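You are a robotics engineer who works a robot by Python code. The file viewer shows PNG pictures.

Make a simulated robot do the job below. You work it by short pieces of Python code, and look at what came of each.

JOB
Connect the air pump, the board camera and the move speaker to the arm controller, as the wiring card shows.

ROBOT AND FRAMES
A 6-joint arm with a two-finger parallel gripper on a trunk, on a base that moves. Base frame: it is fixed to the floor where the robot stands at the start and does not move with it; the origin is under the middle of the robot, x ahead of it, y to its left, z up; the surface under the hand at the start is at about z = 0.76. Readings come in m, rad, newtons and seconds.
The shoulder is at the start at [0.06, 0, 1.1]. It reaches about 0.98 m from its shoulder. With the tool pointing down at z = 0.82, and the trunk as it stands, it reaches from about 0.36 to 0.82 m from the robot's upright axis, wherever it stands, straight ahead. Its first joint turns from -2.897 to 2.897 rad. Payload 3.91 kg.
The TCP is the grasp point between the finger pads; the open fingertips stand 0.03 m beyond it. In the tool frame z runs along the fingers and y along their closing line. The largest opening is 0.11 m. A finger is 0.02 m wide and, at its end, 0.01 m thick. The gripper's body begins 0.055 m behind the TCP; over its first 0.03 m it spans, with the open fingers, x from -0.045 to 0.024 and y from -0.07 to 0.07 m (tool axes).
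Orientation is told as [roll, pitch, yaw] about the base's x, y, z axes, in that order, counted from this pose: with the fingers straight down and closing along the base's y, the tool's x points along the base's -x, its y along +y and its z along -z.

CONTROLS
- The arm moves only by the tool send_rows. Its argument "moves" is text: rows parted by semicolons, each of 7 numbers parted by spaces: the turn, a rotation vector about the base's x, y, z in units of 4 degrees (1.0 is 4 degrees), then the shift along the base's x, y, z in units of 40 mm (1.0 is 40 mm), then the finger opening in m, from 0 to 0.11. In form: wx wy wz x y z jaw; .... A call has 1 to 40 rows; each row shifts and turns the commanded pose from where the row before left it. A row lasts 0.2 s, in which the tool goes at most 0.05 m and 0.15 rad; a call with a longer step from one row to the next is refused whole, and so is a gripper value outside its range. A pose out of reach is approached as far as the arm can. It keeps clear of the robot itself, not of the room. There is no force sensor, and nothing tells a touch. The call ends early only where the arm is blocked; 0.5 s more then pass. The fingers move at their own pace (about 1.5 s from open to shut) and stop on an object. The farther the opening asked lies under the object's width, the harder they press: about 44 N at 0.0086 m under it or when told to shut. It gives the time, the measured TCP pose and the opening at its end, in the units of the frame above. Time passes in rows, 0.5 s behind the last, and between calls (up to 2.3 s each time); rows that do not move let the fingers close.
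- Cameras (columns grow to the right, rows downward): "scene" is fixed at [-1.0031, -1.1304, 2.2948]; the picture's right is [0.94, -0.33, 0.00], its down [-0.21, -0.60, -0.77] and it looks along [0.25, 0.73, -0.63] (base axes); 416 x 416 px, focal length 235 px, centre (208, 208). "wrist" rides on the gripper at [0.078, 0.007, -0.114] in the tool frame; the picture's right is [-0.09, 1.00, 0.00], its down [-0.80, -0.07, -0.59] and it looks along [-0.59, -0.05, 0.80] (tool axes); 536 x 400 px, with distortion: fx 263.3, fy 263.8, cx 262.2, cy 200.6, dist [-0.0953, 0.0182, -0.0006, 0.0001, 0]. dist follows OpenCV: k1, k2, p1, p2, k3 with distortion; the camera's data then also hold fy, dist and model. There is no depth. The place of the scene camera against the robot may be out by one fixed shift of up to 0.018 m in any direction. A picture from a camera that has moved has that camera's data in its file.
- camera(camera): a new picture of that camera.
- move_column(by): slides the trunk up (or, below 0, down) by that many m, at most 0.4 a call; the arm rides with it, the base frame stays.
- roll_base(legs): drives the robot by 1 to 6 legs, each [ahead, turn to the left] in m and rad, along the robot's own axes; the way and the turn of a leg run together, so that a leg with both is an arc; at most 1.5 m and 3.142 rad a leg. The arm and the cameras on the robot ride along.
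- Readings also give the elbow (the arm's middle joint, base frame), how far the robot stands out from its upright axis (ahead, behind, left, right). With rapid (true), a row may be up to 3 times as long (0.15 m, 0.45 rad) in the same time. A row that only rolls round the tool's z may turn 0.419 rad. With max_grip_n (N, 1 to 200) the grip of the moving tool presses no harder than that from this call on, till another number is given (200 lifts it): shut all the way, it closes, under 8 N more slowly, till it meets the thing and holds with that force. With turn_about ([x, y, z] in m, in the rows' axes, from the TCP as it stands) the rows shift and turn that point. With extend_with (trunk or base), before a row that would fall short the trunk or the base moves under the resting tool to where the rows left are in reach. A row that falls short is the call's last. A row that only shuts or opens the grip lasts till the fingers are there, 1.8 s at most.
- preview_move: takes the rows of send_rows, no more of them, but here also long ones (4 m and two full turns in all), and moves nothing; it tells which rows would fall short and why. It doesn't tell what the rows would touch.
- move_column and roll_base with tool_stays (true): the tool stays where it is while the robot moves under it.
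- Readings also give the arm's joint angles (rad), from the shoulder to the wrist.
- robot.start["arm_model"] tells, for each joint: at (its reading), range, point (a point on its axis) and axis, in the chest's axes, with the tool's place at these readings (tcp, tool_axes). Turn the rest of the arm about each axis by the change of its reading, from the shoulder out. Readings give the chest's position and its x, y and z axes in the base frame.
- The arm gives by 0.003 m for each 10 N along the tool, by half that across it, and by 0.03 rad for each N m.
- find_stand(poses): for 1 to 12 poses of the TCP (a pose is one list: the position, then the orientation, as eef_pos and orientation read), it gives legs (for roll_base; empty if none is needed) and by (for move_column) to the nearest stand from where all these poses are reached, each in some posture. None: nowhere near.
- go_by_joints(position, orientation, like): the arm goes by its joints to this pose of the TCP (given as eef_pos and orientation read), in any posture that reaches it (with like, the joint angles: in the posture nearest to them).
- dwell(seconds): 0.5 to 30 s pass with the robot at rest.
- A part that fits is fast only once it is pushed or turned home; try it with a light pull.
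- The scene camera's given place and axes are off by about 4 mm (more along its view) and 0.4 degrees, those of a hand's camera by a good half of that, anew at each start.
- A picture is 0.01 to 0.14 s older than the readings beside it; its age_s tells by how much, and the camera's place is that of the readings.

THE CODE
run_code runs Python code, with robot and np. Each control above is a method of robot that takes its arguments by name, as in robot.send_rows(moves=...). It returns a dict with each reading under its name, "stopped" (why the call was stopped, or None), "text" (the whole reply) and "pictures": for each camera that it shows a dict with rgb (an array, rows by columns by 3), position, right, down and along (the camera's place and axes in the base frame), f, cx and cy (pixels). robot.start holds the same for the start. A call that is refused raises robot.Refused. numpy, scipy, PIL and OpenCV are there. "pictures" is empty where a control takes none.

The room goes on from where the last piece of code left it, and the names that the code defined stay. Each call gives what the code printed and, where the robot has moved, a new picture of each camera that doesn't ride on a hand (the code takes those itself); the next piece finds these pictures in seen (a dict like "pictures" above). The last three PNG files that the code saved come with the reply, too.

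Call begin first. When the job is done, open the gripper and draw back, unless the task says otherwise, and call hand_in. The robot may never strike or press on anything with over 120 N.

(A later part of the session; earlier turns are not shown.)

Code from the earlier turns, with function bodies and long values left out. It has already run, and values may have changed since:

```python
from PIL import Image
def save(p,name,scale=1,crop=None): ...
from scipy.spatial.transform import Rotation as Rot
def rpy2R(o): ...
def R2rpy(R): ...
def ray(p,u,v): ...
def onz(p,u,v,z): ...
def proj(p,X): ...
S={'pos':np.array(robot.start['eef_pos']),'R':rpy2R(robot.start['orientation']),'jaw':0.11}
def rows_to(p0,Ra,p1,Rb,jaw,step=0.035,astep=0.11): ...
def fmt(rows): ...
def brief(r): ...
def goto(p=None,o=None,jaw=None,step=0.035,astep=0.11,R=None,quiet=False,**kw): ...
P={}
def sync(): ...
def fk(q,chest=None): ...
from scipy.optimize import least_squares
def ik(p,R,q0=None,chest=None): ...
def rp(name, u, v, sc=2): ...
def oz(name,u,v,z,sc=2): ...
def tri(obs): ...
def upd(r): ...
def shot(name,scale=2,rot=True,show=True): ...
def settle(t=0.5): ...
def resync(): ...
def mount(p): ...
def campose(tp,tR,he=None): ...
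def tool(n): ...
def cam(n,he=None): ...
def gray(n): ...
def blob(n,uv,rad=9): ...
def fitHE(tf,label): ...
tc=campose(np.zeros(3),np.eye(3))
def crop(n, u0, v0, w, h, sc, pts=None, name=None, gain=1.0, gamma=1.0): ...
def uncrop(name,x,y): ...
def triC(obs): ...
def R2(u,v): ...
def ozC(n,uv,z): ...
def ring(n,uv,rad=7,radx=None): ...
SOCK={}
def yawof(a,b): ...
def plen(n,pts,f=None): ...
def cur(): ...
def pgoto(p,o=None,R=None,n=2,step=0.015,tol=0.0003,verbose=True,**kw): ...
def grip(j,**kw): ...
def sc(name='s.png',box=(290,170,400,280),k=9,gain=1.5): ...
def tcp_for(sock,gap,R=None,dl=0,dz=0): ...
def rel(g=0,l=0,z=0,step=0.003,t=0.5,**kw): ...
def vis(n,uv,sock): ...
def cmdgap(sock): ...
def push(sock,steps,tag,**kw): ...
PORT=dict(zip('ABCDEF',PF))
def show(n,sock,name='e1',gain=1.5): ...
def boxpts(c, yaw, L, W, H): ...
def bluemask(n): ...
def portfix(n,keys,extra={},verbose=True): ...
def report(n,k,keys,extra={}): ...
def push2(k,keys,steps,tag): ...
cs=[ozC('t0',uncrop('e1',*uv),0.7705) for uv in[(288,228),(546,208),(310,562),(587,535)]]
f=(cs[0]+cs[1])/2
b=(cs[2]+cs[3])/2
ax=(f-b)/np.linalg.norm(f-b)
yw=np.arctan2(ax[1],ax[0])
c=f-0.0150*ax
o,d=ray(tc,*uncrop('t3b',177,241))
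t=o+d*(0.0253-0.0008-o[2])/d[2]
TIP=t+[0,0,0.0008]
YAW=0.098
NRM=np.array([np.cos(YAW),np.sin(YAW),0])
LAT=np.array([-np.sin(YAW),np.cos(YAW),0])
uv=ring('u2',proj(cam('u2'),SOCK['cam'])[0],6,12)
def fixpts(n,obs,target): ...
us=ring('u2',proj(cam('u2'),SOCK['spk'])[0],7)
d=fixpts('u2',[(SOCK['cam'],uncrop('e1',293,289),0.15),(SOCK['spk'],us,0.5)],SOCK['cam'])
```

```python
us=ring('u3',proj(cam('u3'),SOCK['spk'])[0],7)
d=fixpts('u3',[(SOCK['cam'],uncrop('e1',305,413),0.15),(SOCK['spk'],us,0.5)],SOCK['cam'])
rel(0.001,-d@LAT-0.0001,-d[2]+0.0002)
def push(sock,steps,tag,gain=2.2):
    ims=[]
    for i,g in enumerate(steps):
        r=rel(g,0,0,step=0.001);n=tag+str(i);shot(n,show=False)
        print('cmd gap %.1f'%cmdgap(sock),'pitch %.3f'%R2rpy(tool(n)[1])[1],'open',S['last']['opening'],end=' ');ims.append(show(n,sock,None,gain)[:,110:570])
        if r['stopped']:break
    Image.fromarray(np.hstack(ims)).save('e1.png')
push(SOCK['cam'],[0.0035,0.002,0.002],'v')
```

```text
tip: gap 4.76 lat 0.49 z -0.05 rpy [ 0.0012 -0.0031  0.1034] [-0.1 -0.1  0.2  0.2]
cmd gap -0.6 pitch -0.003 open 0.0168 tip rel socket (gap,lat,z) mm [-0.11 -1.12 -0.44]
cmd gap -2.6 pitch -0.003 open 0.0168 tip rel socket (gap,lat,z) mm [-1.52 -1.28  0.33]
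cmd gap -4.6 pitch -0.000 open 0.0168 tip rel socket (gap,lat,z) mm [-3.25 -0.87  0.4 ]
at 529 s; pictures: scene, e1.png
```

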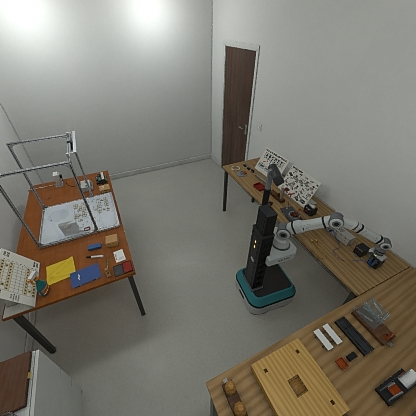

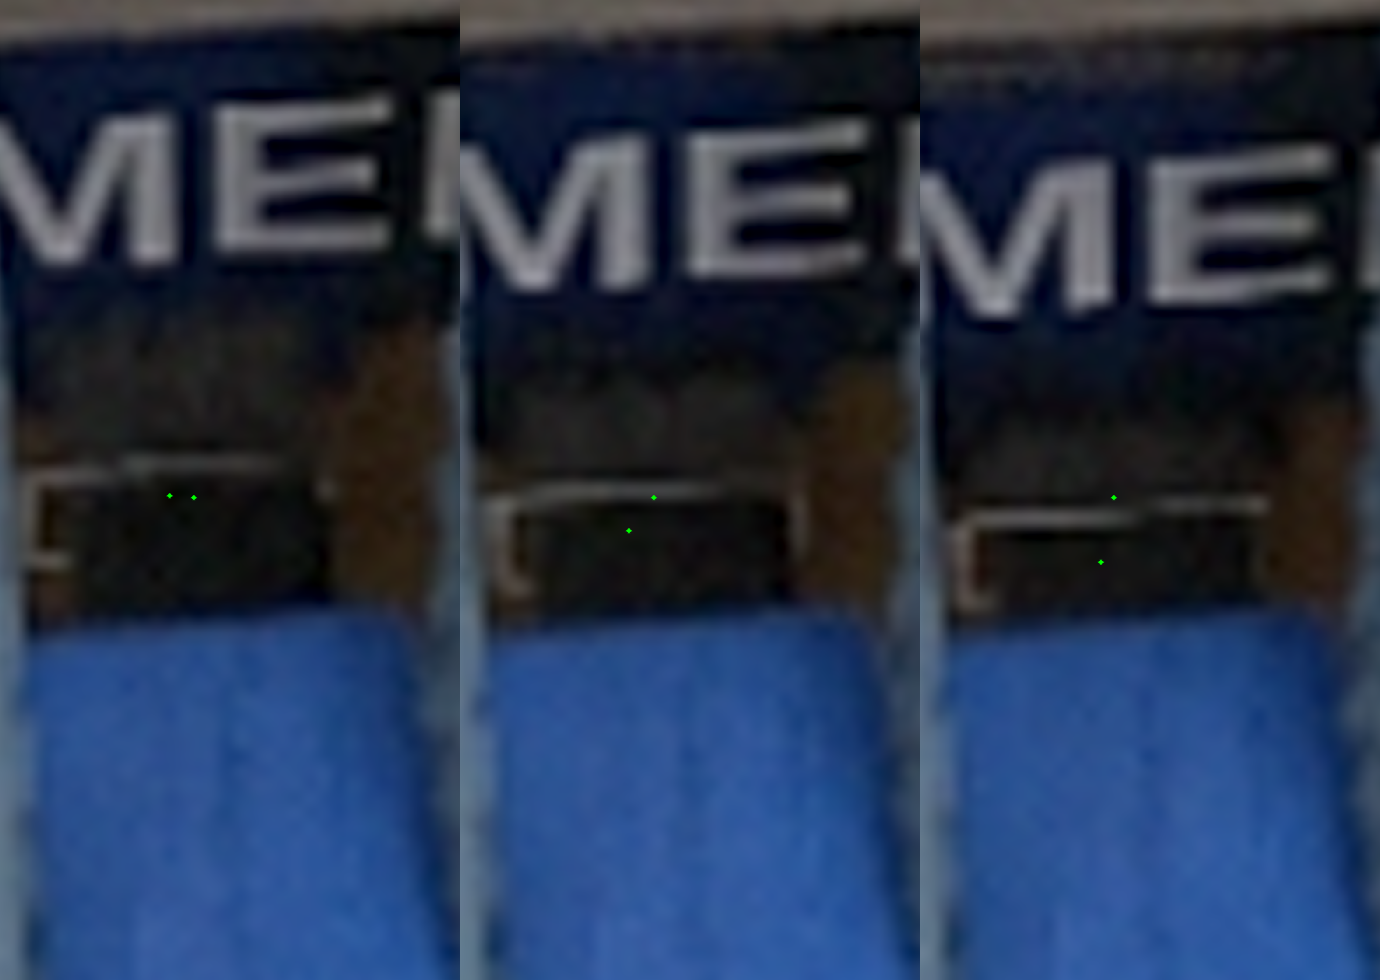

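```python
rel(0.001,0.0006,0)
tipc=S['pos']+S['R']@TIP;Rn=Rot.from_rotvec(-0.004*LAT).as_matrix()@S['R']
goto(tipc-Rn@TIP,R=Rn,quiet=True)
push(SOCK['cam'],[0.003,0.003,0.002],'w')
```

```text
cmd gap -8.6 pitch 0.006 open 0.0168 tip rel socket (gap,lat,z) mm [-4.65  0.4  -1.36]
cmd gap -11.6 pitch 0.006 open 0.0168 tip rel socket (gap,lat,z) mm [-8.21  0.84 -1.28]
cmd gap -13.6 pitch 0.006 open 0.0168 tip rel socket (gap,lat,z) mm [-10.3    0.59  -0.8 ]
at 534 s; pictures: scene, e1.png
```

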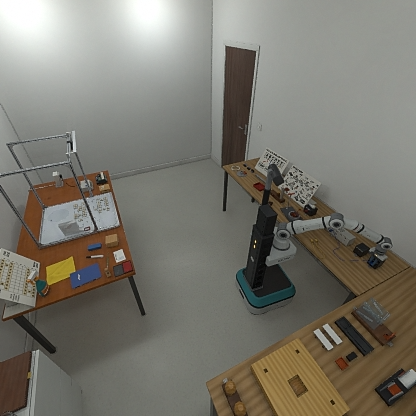

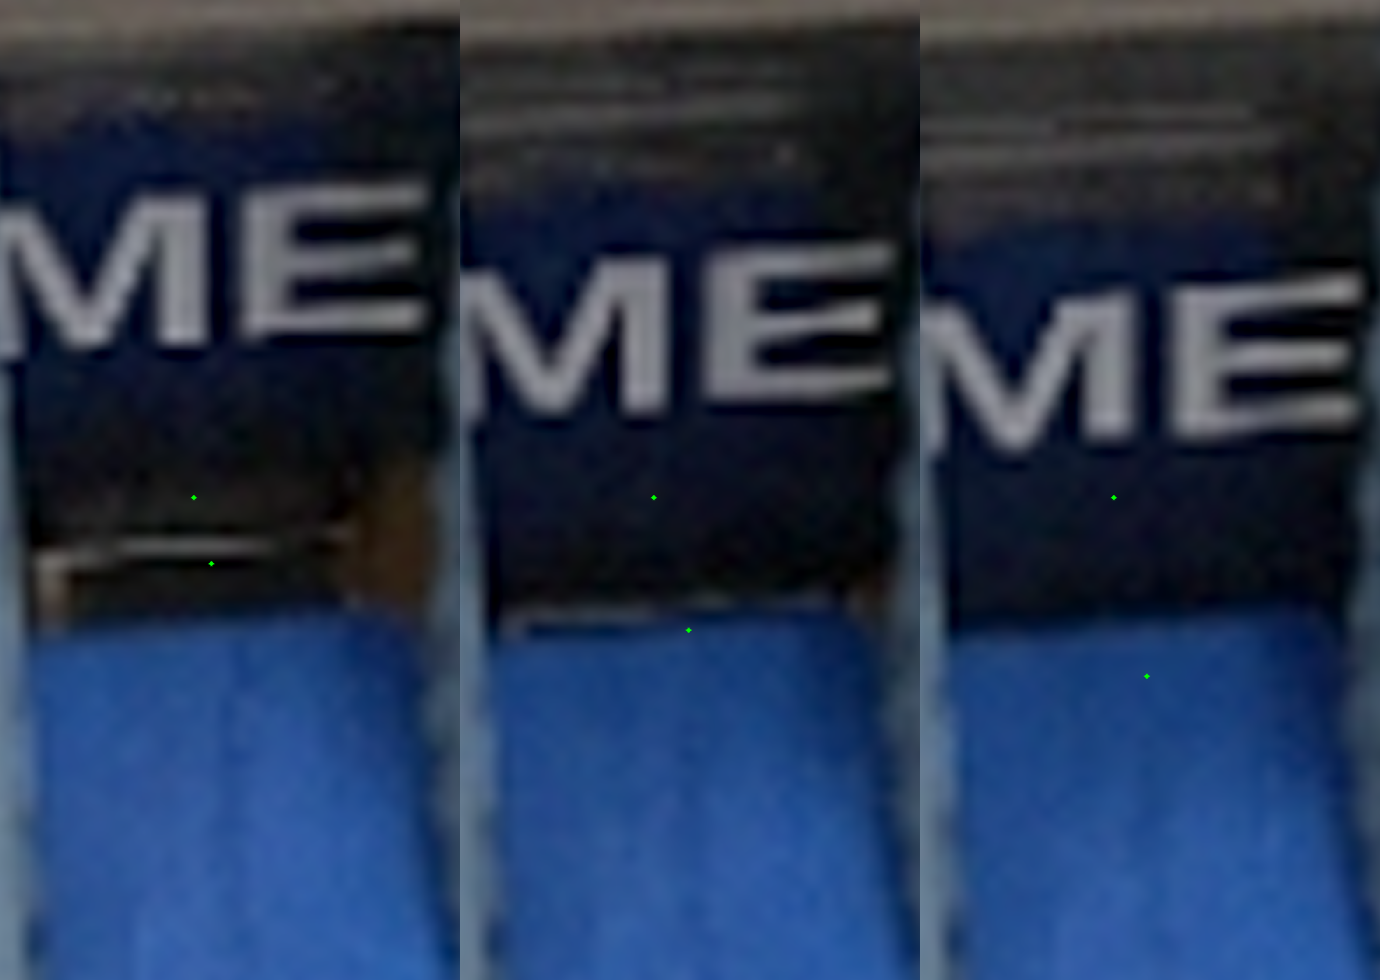

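```python
push(SOCK['cam'],[0.003,-0.0065,-0.002],'x')
```

```text
cmd gap -16.6 pitch 0.015 open 0.0168 tip rel socket (gap,lat,z) mm [-8.95  0.6  -0.47]
cmd gap -10.1 pitch -0.002 open 0.0168 tip rel socket (gap,lat,z) mm [-10.42   0.6   -0.03]
cmd gap -8.1 pitch -0.006 open 0.0168 tip rel socket (gap,lat,z) mm [-10.7    0.68   1.03]
at 538 s; pictures: scene, e1.png
```

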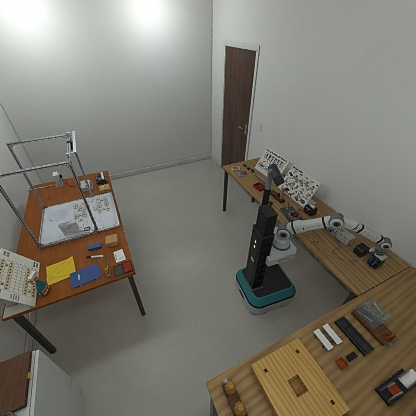

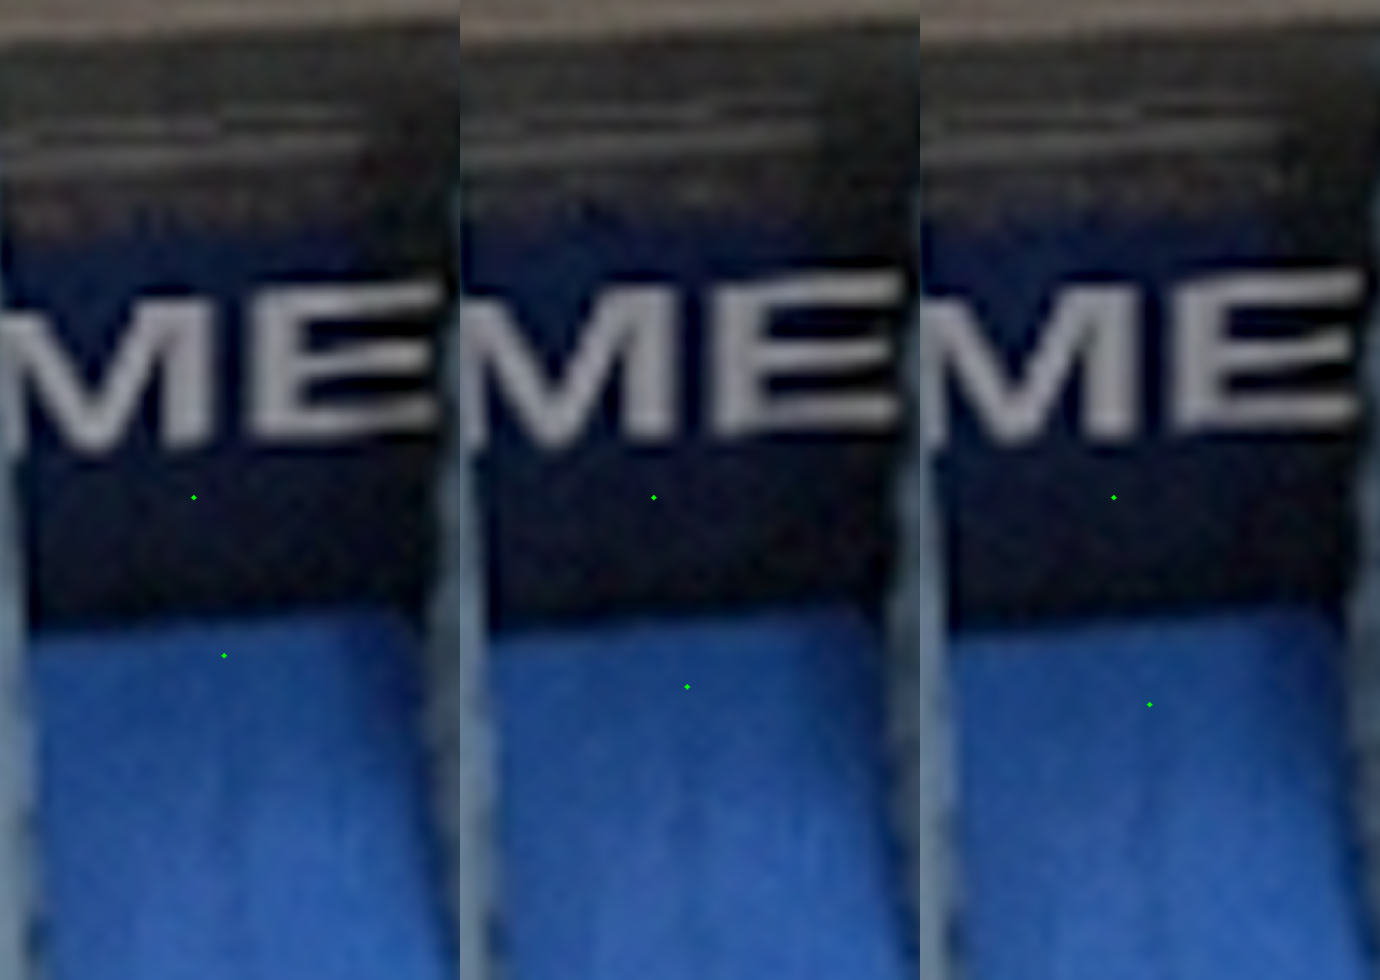

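```python
rel(0.004,step=0.001);rel(-0.002,step=0.001)
grip(0.032)
goto(S['pos']+[0,0,0.06]-0.003*NRM,step=0.008,quiet=True);settle();shot('z2')
goto([0.50,-0.35,1.0],step=0.02,quiet=True,jaw=0.11)
goto([0.41,-0.2,1.02],[0,0.1,0.1],step=0.02,quiet=True);settle();shot('z3')
```

```text
opening 0.0318
at 549 s; pictures: scene, z2.png, z3.png
```

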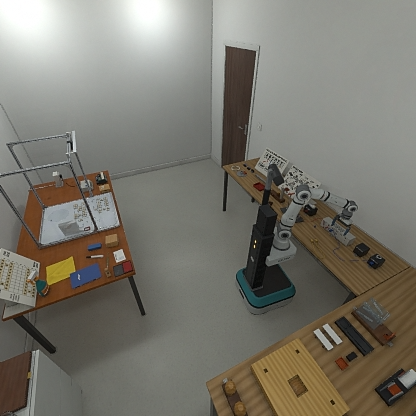

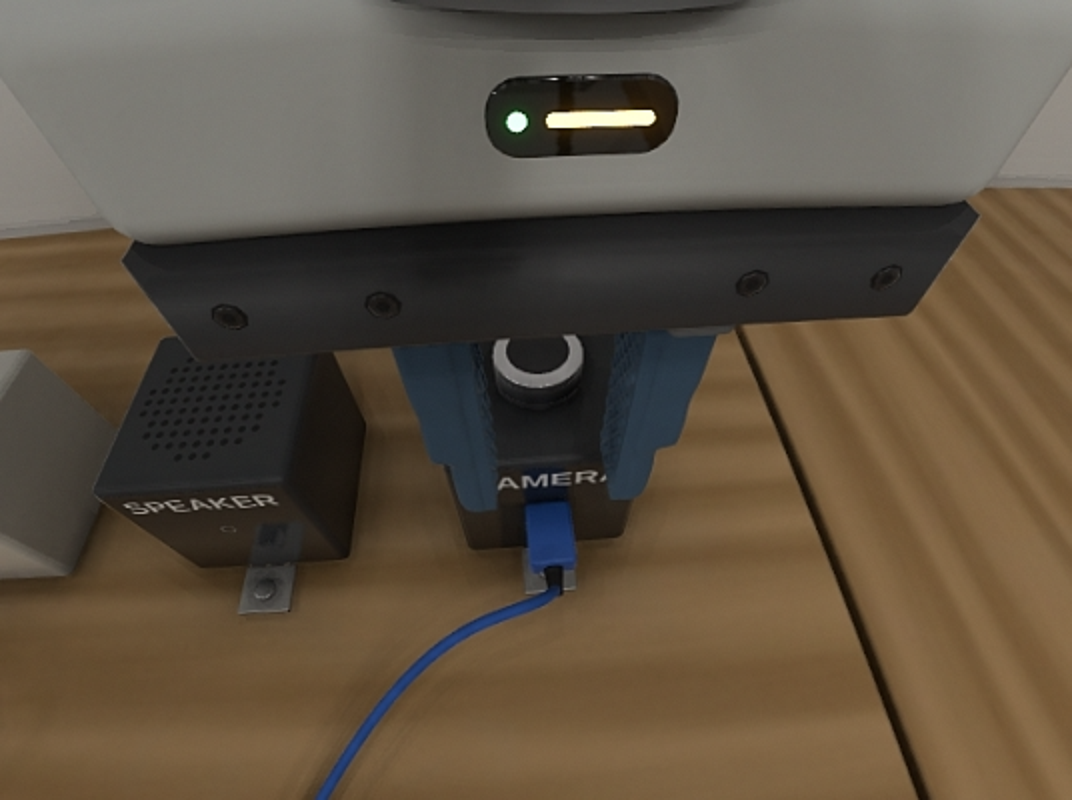

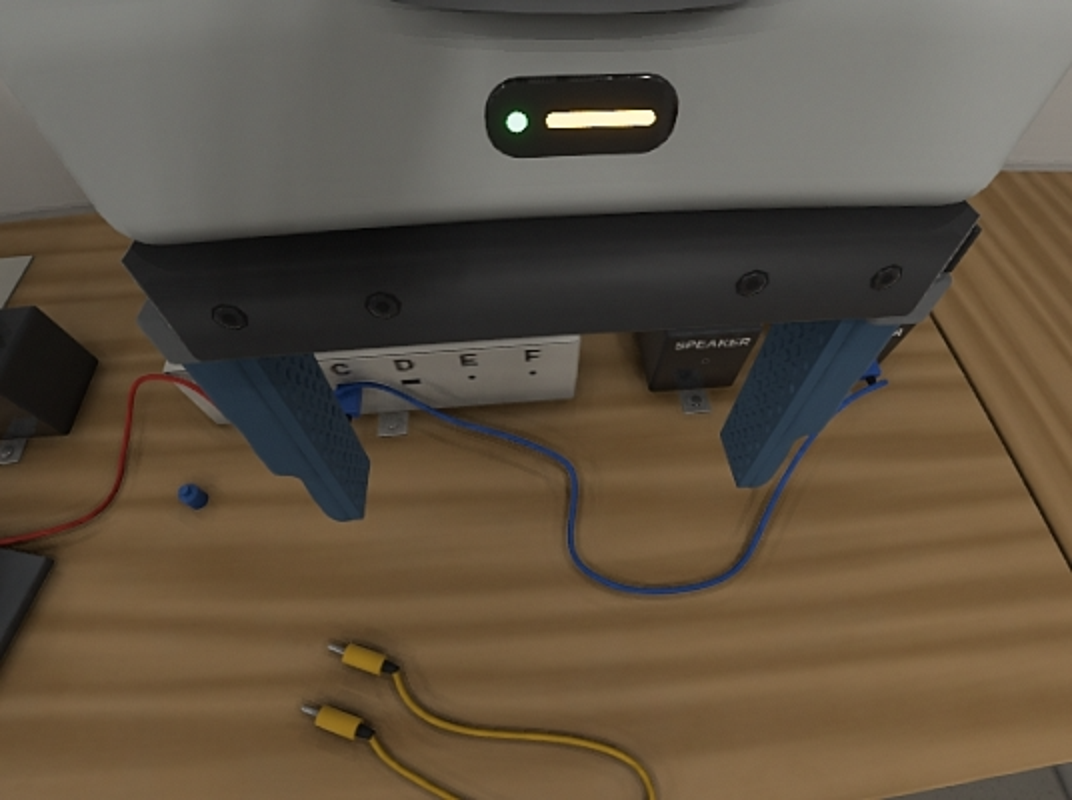

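```python
Y={}
for nm,(a,b) in dict(y1=((329,646),(398,668)),y2=((303,709),(374,735))).items():
    A=ozC('z3',R2(*a),0.7668);B=ozC('z3',R2(*b),0.7668);d=A-B;Y[nm]=(A,np.arctan2(d[1],d[0]));print(nm,A,B,np.linalg.norm(d),Y[nm][1])
    c=A-0.028*d/np.linalg.norm(d);print(ik(np.array([c[0],c[1],0.791]),rpy2R([0,0,Y[nm][1]])))
A,yw=Y['y1'];c=A-0.029*np.array([np.cos(yw),np.sin(yw),0])
goto([c[0],c[1],0.86],[0,0,0.1],step=0.02,quiet=True);settle();shot('y0',show=False)
crop('y0',*proj(cam('y0'),(c+Y['y2'][0])/2)[0],130,110,8,None,'e2',gain=1.6)
goto([c[0],c[1],0.86],[0,0,yw],jaw=0.026,quiet=True);settle()
pgoto([c[0],c[1],0.82],[0,0,yw],n=1,step=0.01);shot('y1');print(S['last']['joint angles'])
crop('y1',*proj(cam('y1'),c)[0],100,100,9,None,'e1',gain=1.6);
```

```text
y1 [ 0.3759 -0.0587  0.7668] [ 0.3645 -0.106   0.7668] 0.04873322714593739 1.3332466993604515
(array([ 0.2737,  0.1682,  0.    ,  2.4548, -0.0001,  0.5187, -1.6067]), np.float64(2.9115970125241367e-13))
y2 [ 0.3381 -0.049   0.7668] [ 0.3258 -0.0961  0.7668] 0.04868589410525083 1.315154281838274
(array([ 0.2768,  0.0924,  0.    ,  2.5627, -0.0001,  0.4866, -1.5918]), np.float64(2.705350267765097e-12))
at [ 0.3694 -0.0875  0.8206] err mm [ 0.28 -0.64  0.59] ang [ 0.005 -0.006  0.001] open 0.0258
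[0.283, 0.093, 0.0, 2.431, 0.012, 0.613, -1.627]
at 558 s; pictures: scene, e2.png, y1.png, e1.png
```

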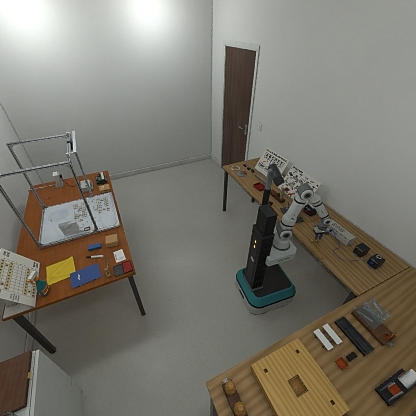

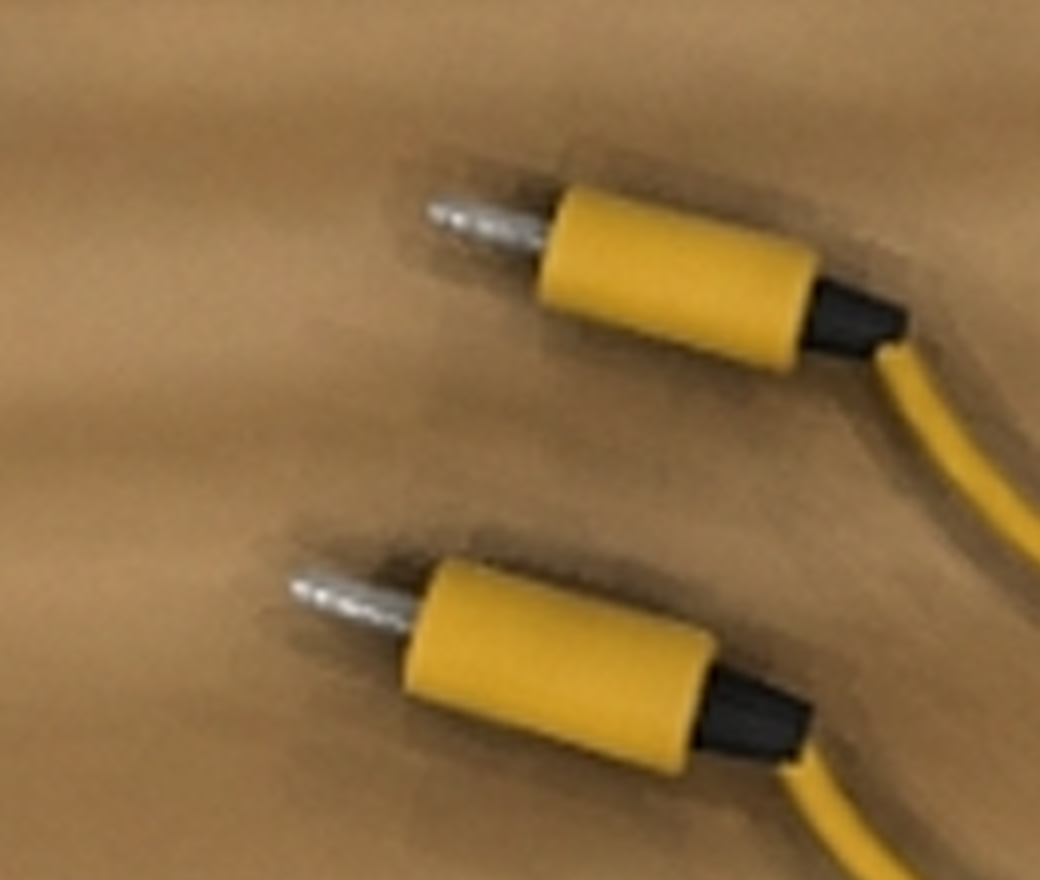

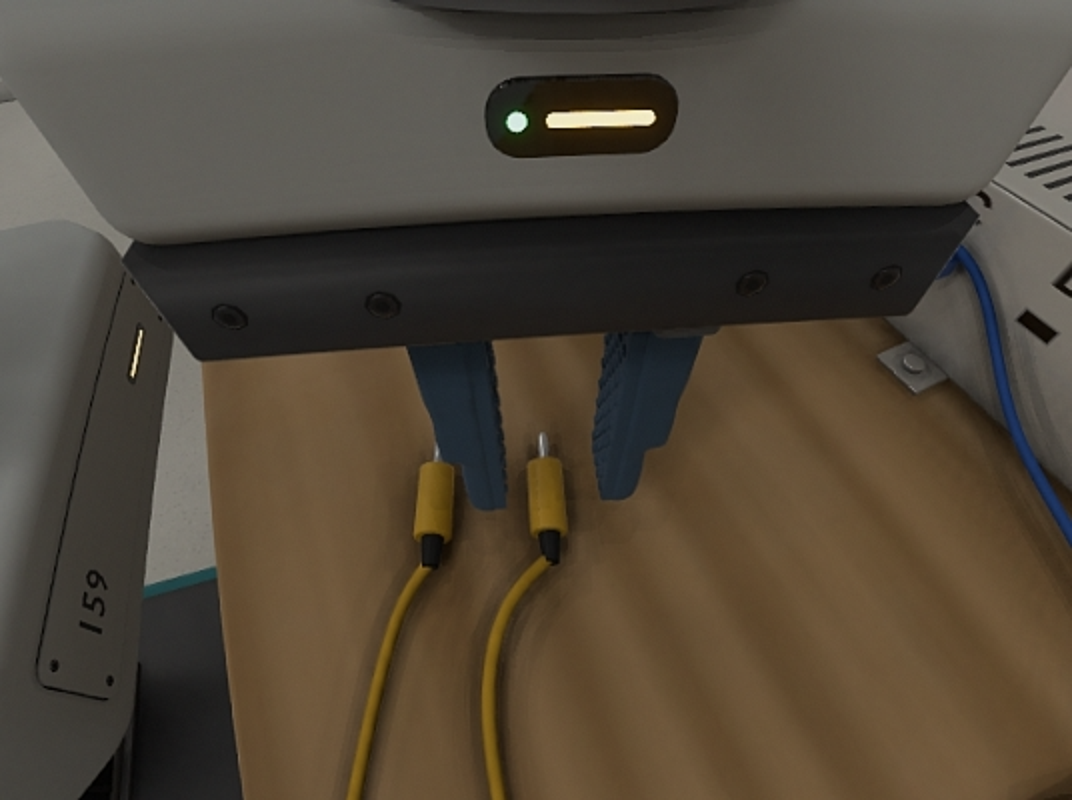

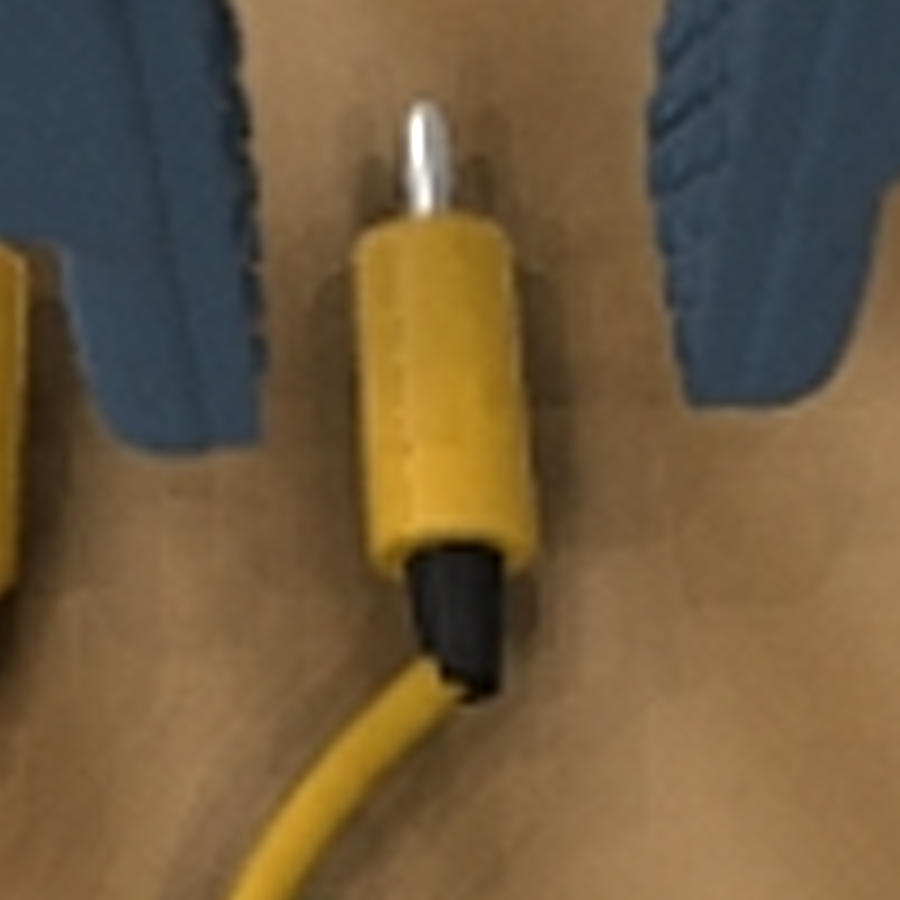

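```python
q=lambda uv,z=0.7668: ozC('y0',uncrop('e2',*uv),z)
print('pin',np.linalg.norm(q((428,209))-q((553,243))),'body',np.linalg.norm(q((553,243))-q((807,314))))
a=ozC('y1',uncrop('e1',424,99),0.7668);b=ozC('y1',uncrop('e1',468,684),0.7668)
print('dia',np.linalg.norm(ozC('y1',uncrop('e1',361,400),0.7668)-ozC('y1',uncrop('e1',523,388),0.7668)))
print(triC([('y0',uncrop('e2',428,209)),('y1',uncrop('e1',424,102))]))
d=(a-b)/np.linalg.norm(a-b);yw=np.arctan2(d[1],d[0]);c=a-0.0275*d;print(a,b,yw,c)
pgoto([c[0],c[1],0.803],[0,0,yw],n=1,step=0.006)
pgoto([c[0],c[1],0.7912],[0,0,yw],n=1,step=0.003)
shot('m1',show=False);print(S['last']['eef_pos'])
grip(0.0,max_grip_n=40);settle();print(cur()[0],S['last']['eef_pos'],S['last']['opening'],R2rpy(cur()[1]))
shot('m2y',show=False)
goto(S['pos']+[0,0,0.04],step=0.008,quiet=True);settle();shot('m3y',show=False)
Image.fromarray(np.hstack([crop(n,258,180,50,110,8,None,gain=1.8) for n in('m1','m2y','m3y')])).save('e1.png')
```

```text
pin 0.013420323291352957 body 0.026559809594507502
dia 0.012448516776182243
(array([ 0.3768, -0.0573,  0.7678]), array([0.0002, 0.0002]))
[ 0.3773 -0.0563  0.7668] [ 0.3644 -0.1044  0.7668] 1.3098950730813725 [ 0.3702 -0.0829  0.7668]
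at [ 0.3702 -0.0825  0.8027] err mm [ 0.03  0.33 -0.33] ang [-0.     0.006 -0.002] open 0.0258
at [ 0.3702 -0.0827  0.7912] err mm [0.03 0.15 0.03] ang [-0.003 -0.003 -0.001] open 0.0258
[0.3702, -0.0834, 0.7909]
opening 0.011
[ 0.3706 -0.0829  0.7914] [0.3703, -0.0834, 0.7908] 0.011 [-0.0047  0.0024  1.3134]
at 565 s; pictures: scene, e1.png
```

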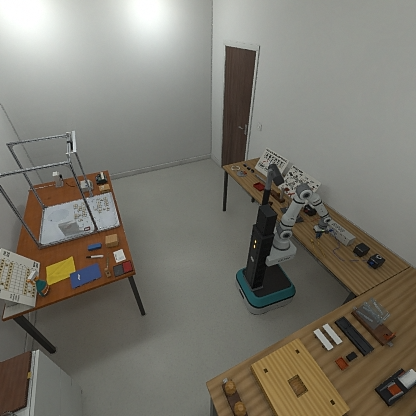

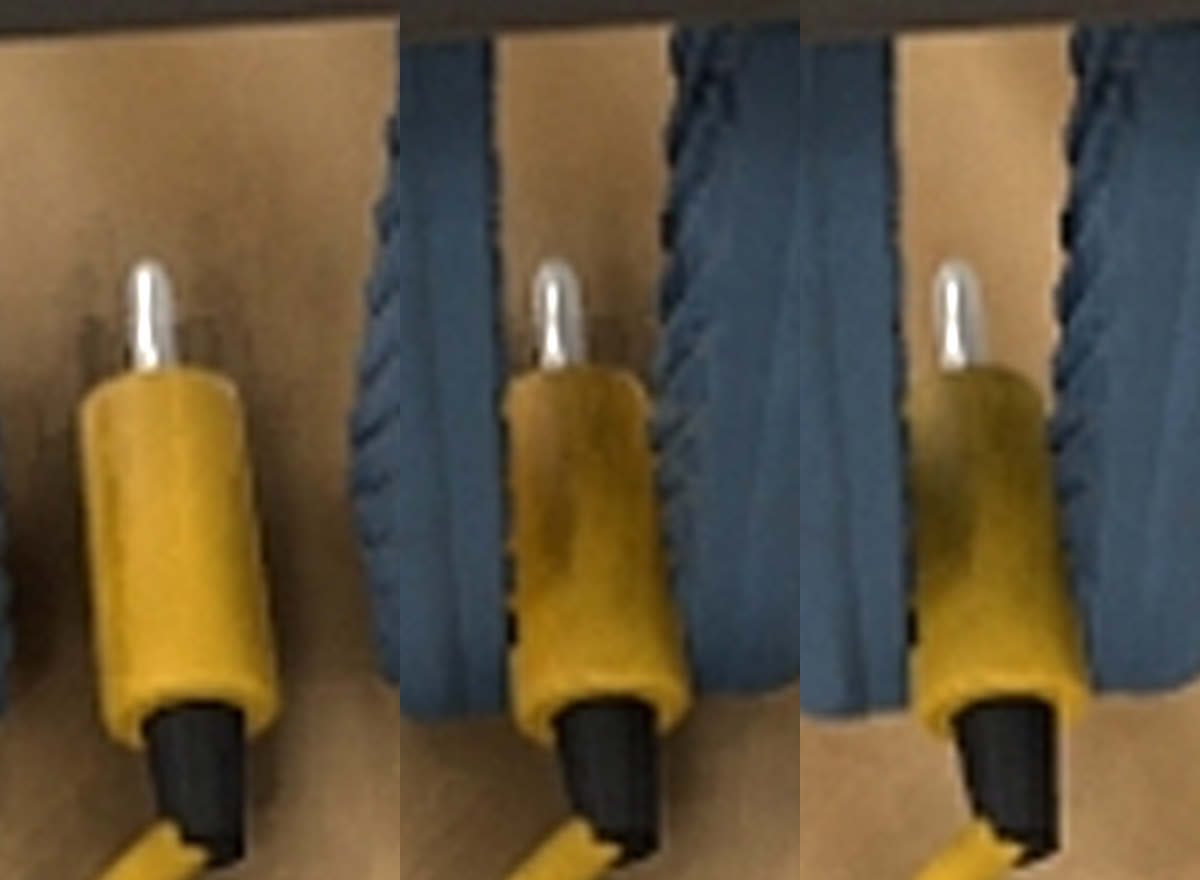

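```python
o,d=ray(tc,*uncrop('m3y',154,256));t=o+d*(0.0245-o[2])/d[2];TIP=t+[0.0004,0,0];print(TIP)
o,d=ray(tc,*uncrop('m3y',175,365));print('body front',o+d*(0.0245-0.006-o[2])/d[2])
YAW=0.101;NRM=np.array([np.cos(YAW),np.sin(YAW),0]);LAT=np.array([-np.sin(YAW),np.cos(YAW),0])
goto([0.40,-0.13,0.92],[0,0,0.7],step=0.012,astep=0.08,quiet=True)
goto([0.51,-0.193,0.90],[0,0,YAW],step=0.012,astep=0.08,quiet=True);settle();shot('ya')
pgoto(tcp_for(PORT['F'],0.013),[0,0,YAW],step=0.008,n=1)
shot('yb');show('yb',PORT['F']);
```

```text
[-0.0272 -0.0002  0.0245]
body front [-0.0128 -0.0004  0.0185]
at [ 0.5271 -0.1922  0.8303] err mm [0.03 0.28 0.67] ang [-0.002  0.004  0.   ] open 0.011
tip rel socket (gap,lat,z) mm [13.06  0.25  0.54]
at 573 s; pictures: scene, ya.png, yb.png, e1.png
```

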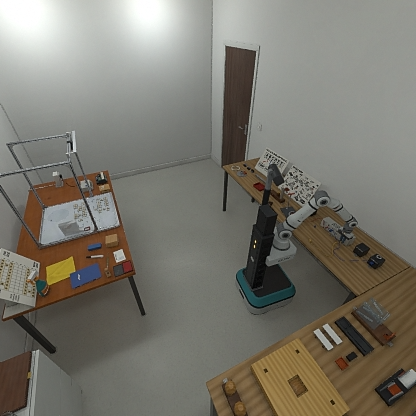

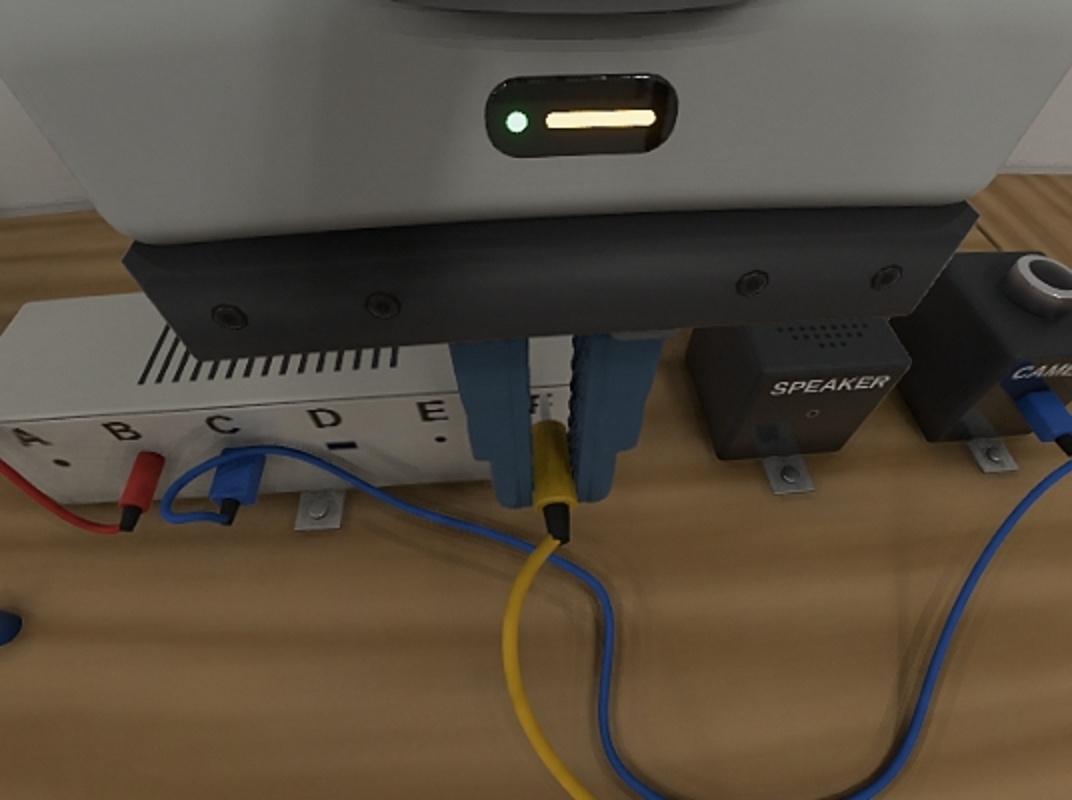

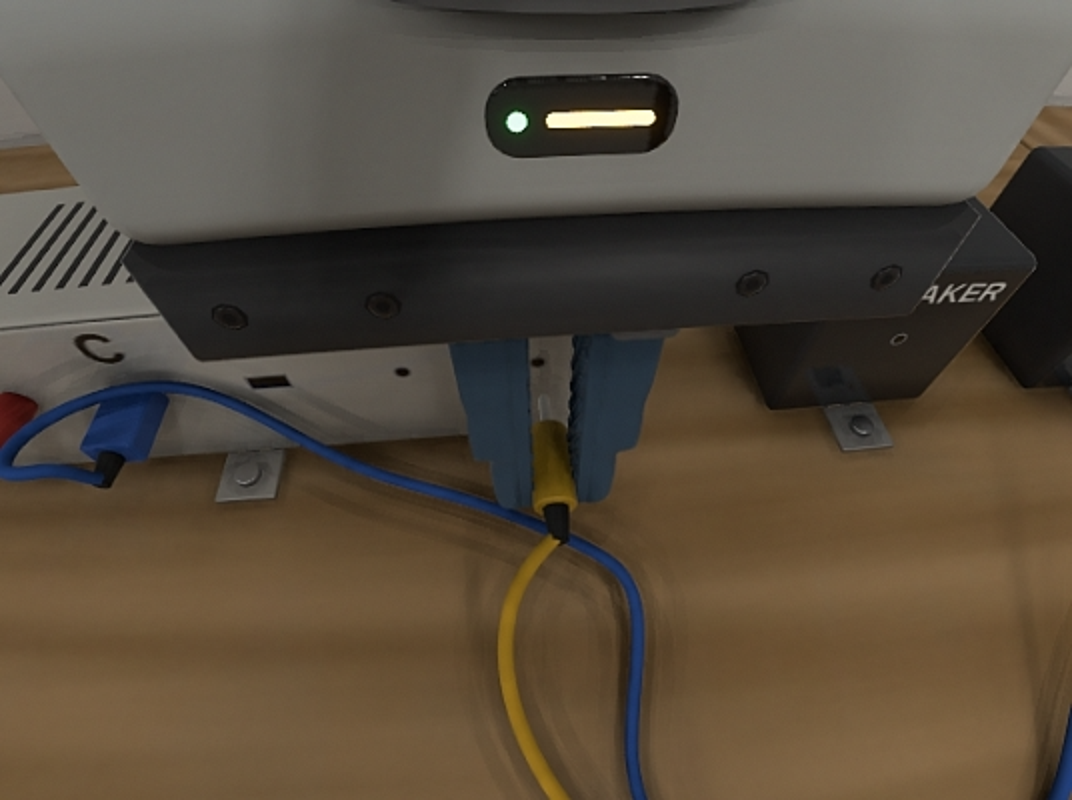

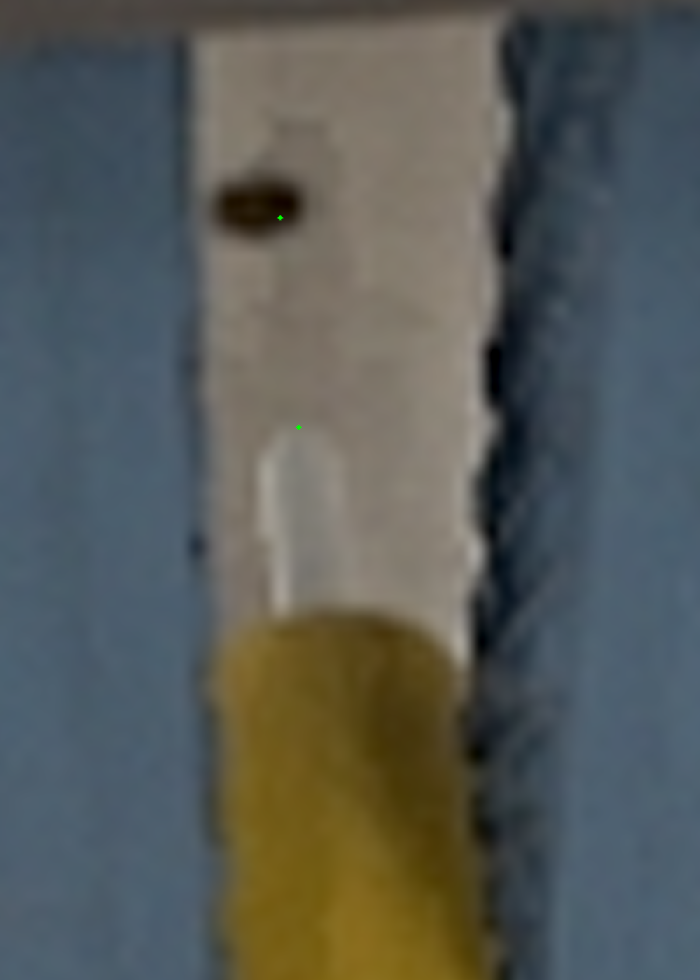

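```python
d=report('yb','F','DE',{'F':uncrop('e1',258,208)})
rel((-d@NRM)-0.004,-d@LAT,-d[2]+0.0001)
shot('yc',show=False);show('yc',PORT['F']);d=report('yc','F','DE')
```

```text
seen ['F', 'D', 'E'] res px [ 0.03  0.01  0.06  0.02 -0.1  -0.03] rpy [-0.0002  0.0047  0.1019]
tip: gap 14.36 lat -0.74 z 1.27
tip rel socket (gap,lat,z) mm [ 2.64  1.06 -0.16]
seen ['E'] res px [-0. -0.] rpy [-0.0029  0.0031  0.1015]
tip: gap 3.62 lat 0.18 z -1.21
at 574 s; pictures: scene, e1.png
```

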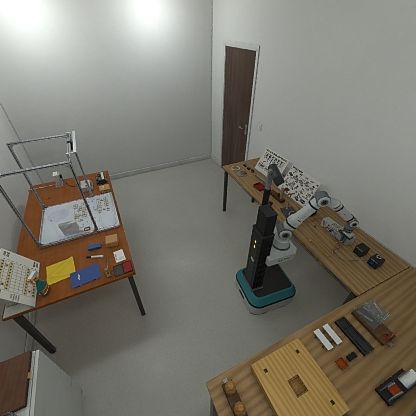

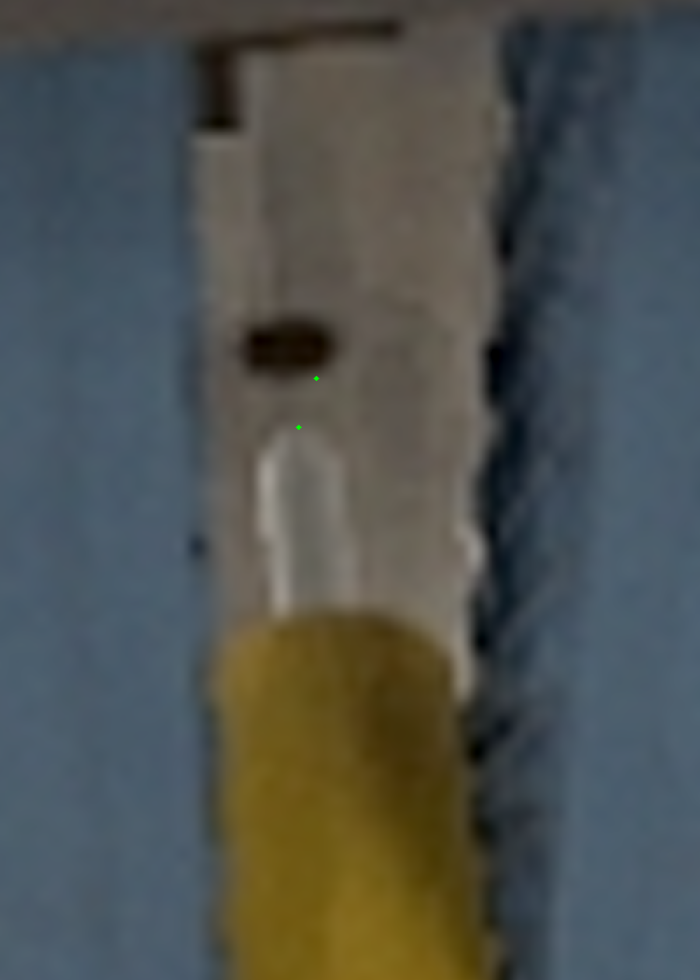

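```python
def fitF(n,uvF=None):
    c=cam(n);obs=[]
    u=(PORT['A']-PORT['F']);u/=np.linalg.norm(u)
    for k,i in(('D',2),('E',1)):
        b=blob(n,proj(c,PORT[k])[0],rad=8)
        if b is not None: obs.append((PORT['F']+u*0.046*i,b,0.15))
    if uvF is not None: obs.append((PORT['F'],uvF,0.12))
    obs.append((SOCK['spk'],ring(n,proj(c,SOCK['spk'])[0],7),0.5))
    print(len(obs),end=' ');return fixpts(n,obs,PORT['F'])
uF=uncrop('e1',289,349)
fitF('yb',uncrop('e1',258,208));d=fitF('yc',uF)
save(P['yc']['rgb'][::-1,::-1],'yc.png',2)
```

```text
4 tip: gap 14.17 lat -0.72 z 1.11 rpy [-0.0001  0.0047  0.1032] [ 0.8  0.5 -0.6 -0.3 -0.3 -0.4  0.4  1.1]
3 tip: gap 4.11 lat -0.04 z -0.54 rpy [-0.0033  0.0036  0.1021] [ 0.4  0.1 -0.5 -0.4  0.1  0.5]
at 574 s; pictures: yc.png
```

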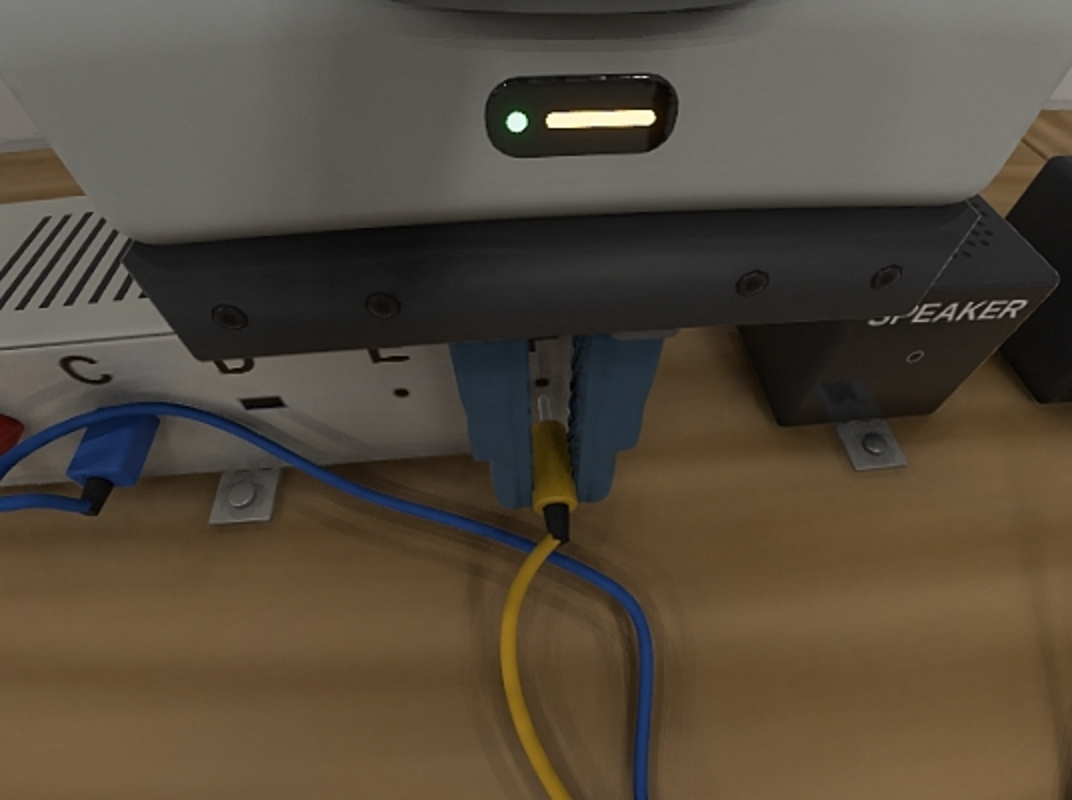

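```python
rel(0.001,0,0.0004)
push(PORT['F'],[0.003,0.002,0.002],'yd',gain=1.5)
for i in range(3): fitF('yd%d'%i)
```

```text
cmd gap -1.4 pitch 0.005 open 0.011 tip rel socket (gap,lat,z) mm [-0.27  0.09 -0.19]
cmd gap -3.4 pitch 0.004 open 0.011 tip rel socket (gap,lat,z) mm [-3.27  1.25 -0.64]
cmd gap -5.4 pitch 0.004 open 0.011 tip rel socket (gap,lat,z) mm [-4.87  1.05  0.44]
3 tip: gap 0.54 lat -0.50 z -0.16 rpy [-0.0009  0.0049  0.1029] [ 0.7  0.4 -0.8 -0.7  0.3  0.6]
2 tip: gap -2.34 lat -0.14 z -0.58 rpy [-0.0037  0.0043  0.101 ] [-0.1 -0.2 -0.5  0.6]
2 tip: gap -4.03 lat 0.09 z 0.18 rpy [-0.003   0.0044  0.1025] [-0.1 -0.2 -0.2  0.5]
at 579 s; pictures: scene, e1.png
```

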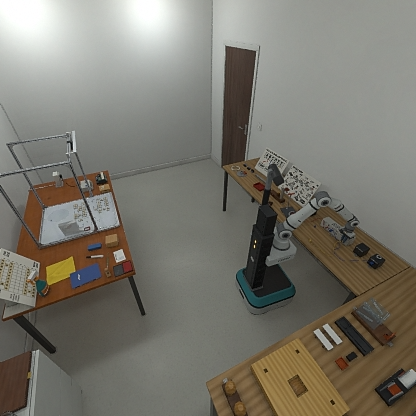

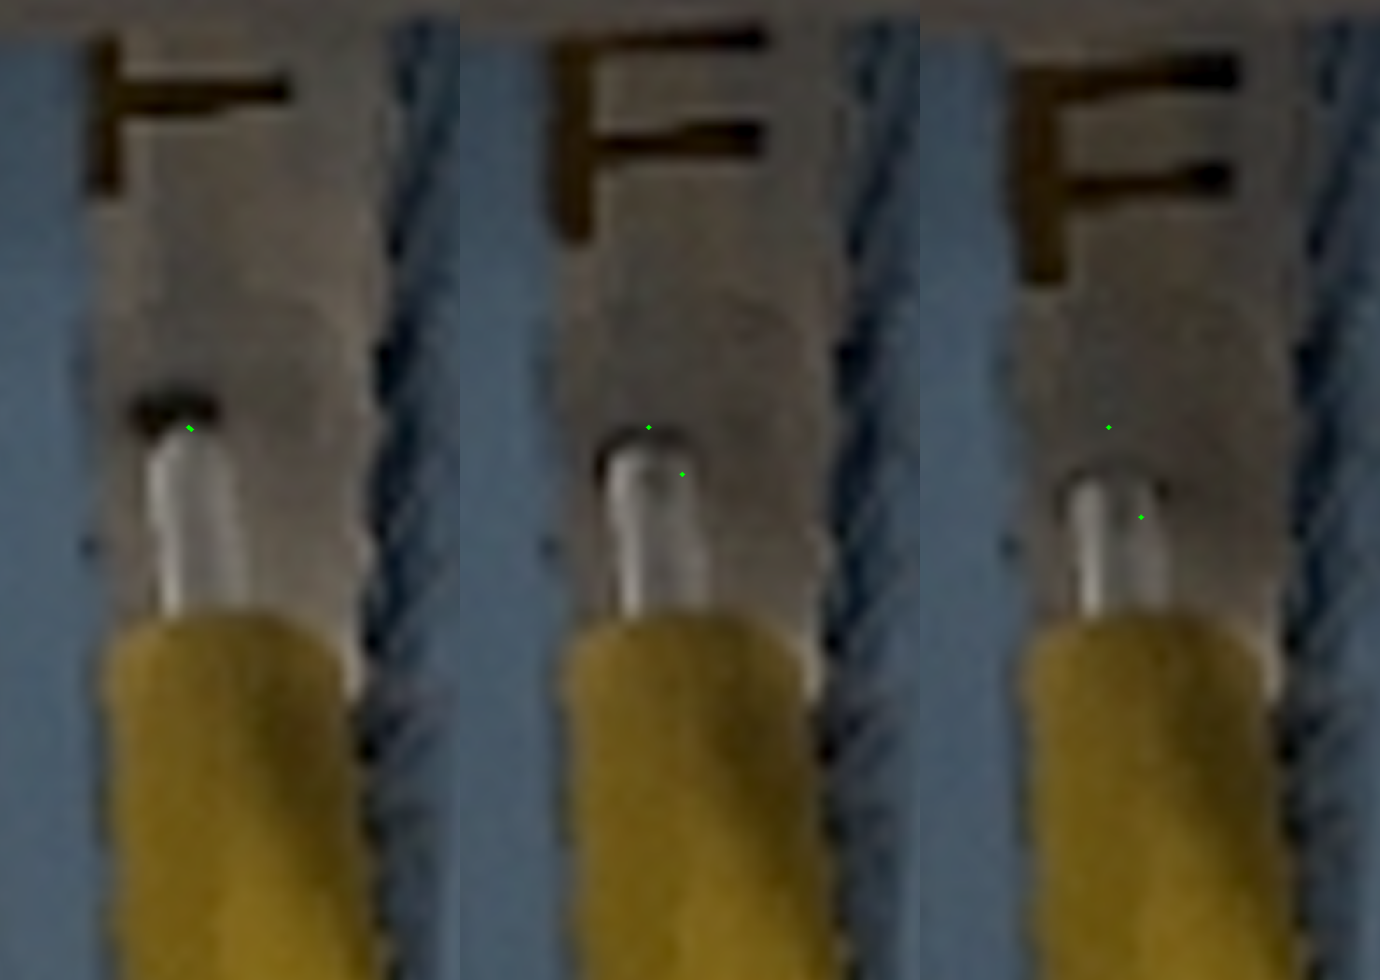

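```python
tipc=S['pos']+S['R']@TIP;Rn=Rot.from_rotvec(-0.006*LAT).as_matrix()@S['R']
goto(tipc-Rn@TIP,R=Rn,quiet=True)
push(PORT['F'],[0.004,0.004,0.003],'ye',gain=1.5)
for i in range(3): fitF('ye%d'%i)
```

```text
cmd gap -9.4 pitch 0.004 open 0.011 tip rel socket (gap,lat,z) mm [-9.17  1.12  0.53]
cmd gap -13.4 pitch 0.005 open 0.011 tip rel socket (gap,lat,z) mm [-9.43  1.54 -1.17]
cmd gap -16.4 pitch 0.004 open 0.011 tip rel socket (gap,lat,z) mm [-11.94   0.75  -0.73]
2 tip: gap -7.99 lat 0.14 z 0.14 rpy [-0.0032  0.0045  0.1026] [-0.1 -0.3 -0.3  0.5]
2 tip: gap -9.73 lat 0.15 z -0.03 rpy [-0.0053  0.0043  0.0943] [-0.1 -0.1 -0.6  0.8]
2 tip: gap -12.34 lat 0.08 z 0.12 rpy [-0.0035  0.0037  0.0963] [-0.  -0.1 -0.3  0.9]
at 584 s; pictures: scene, e1.png
```

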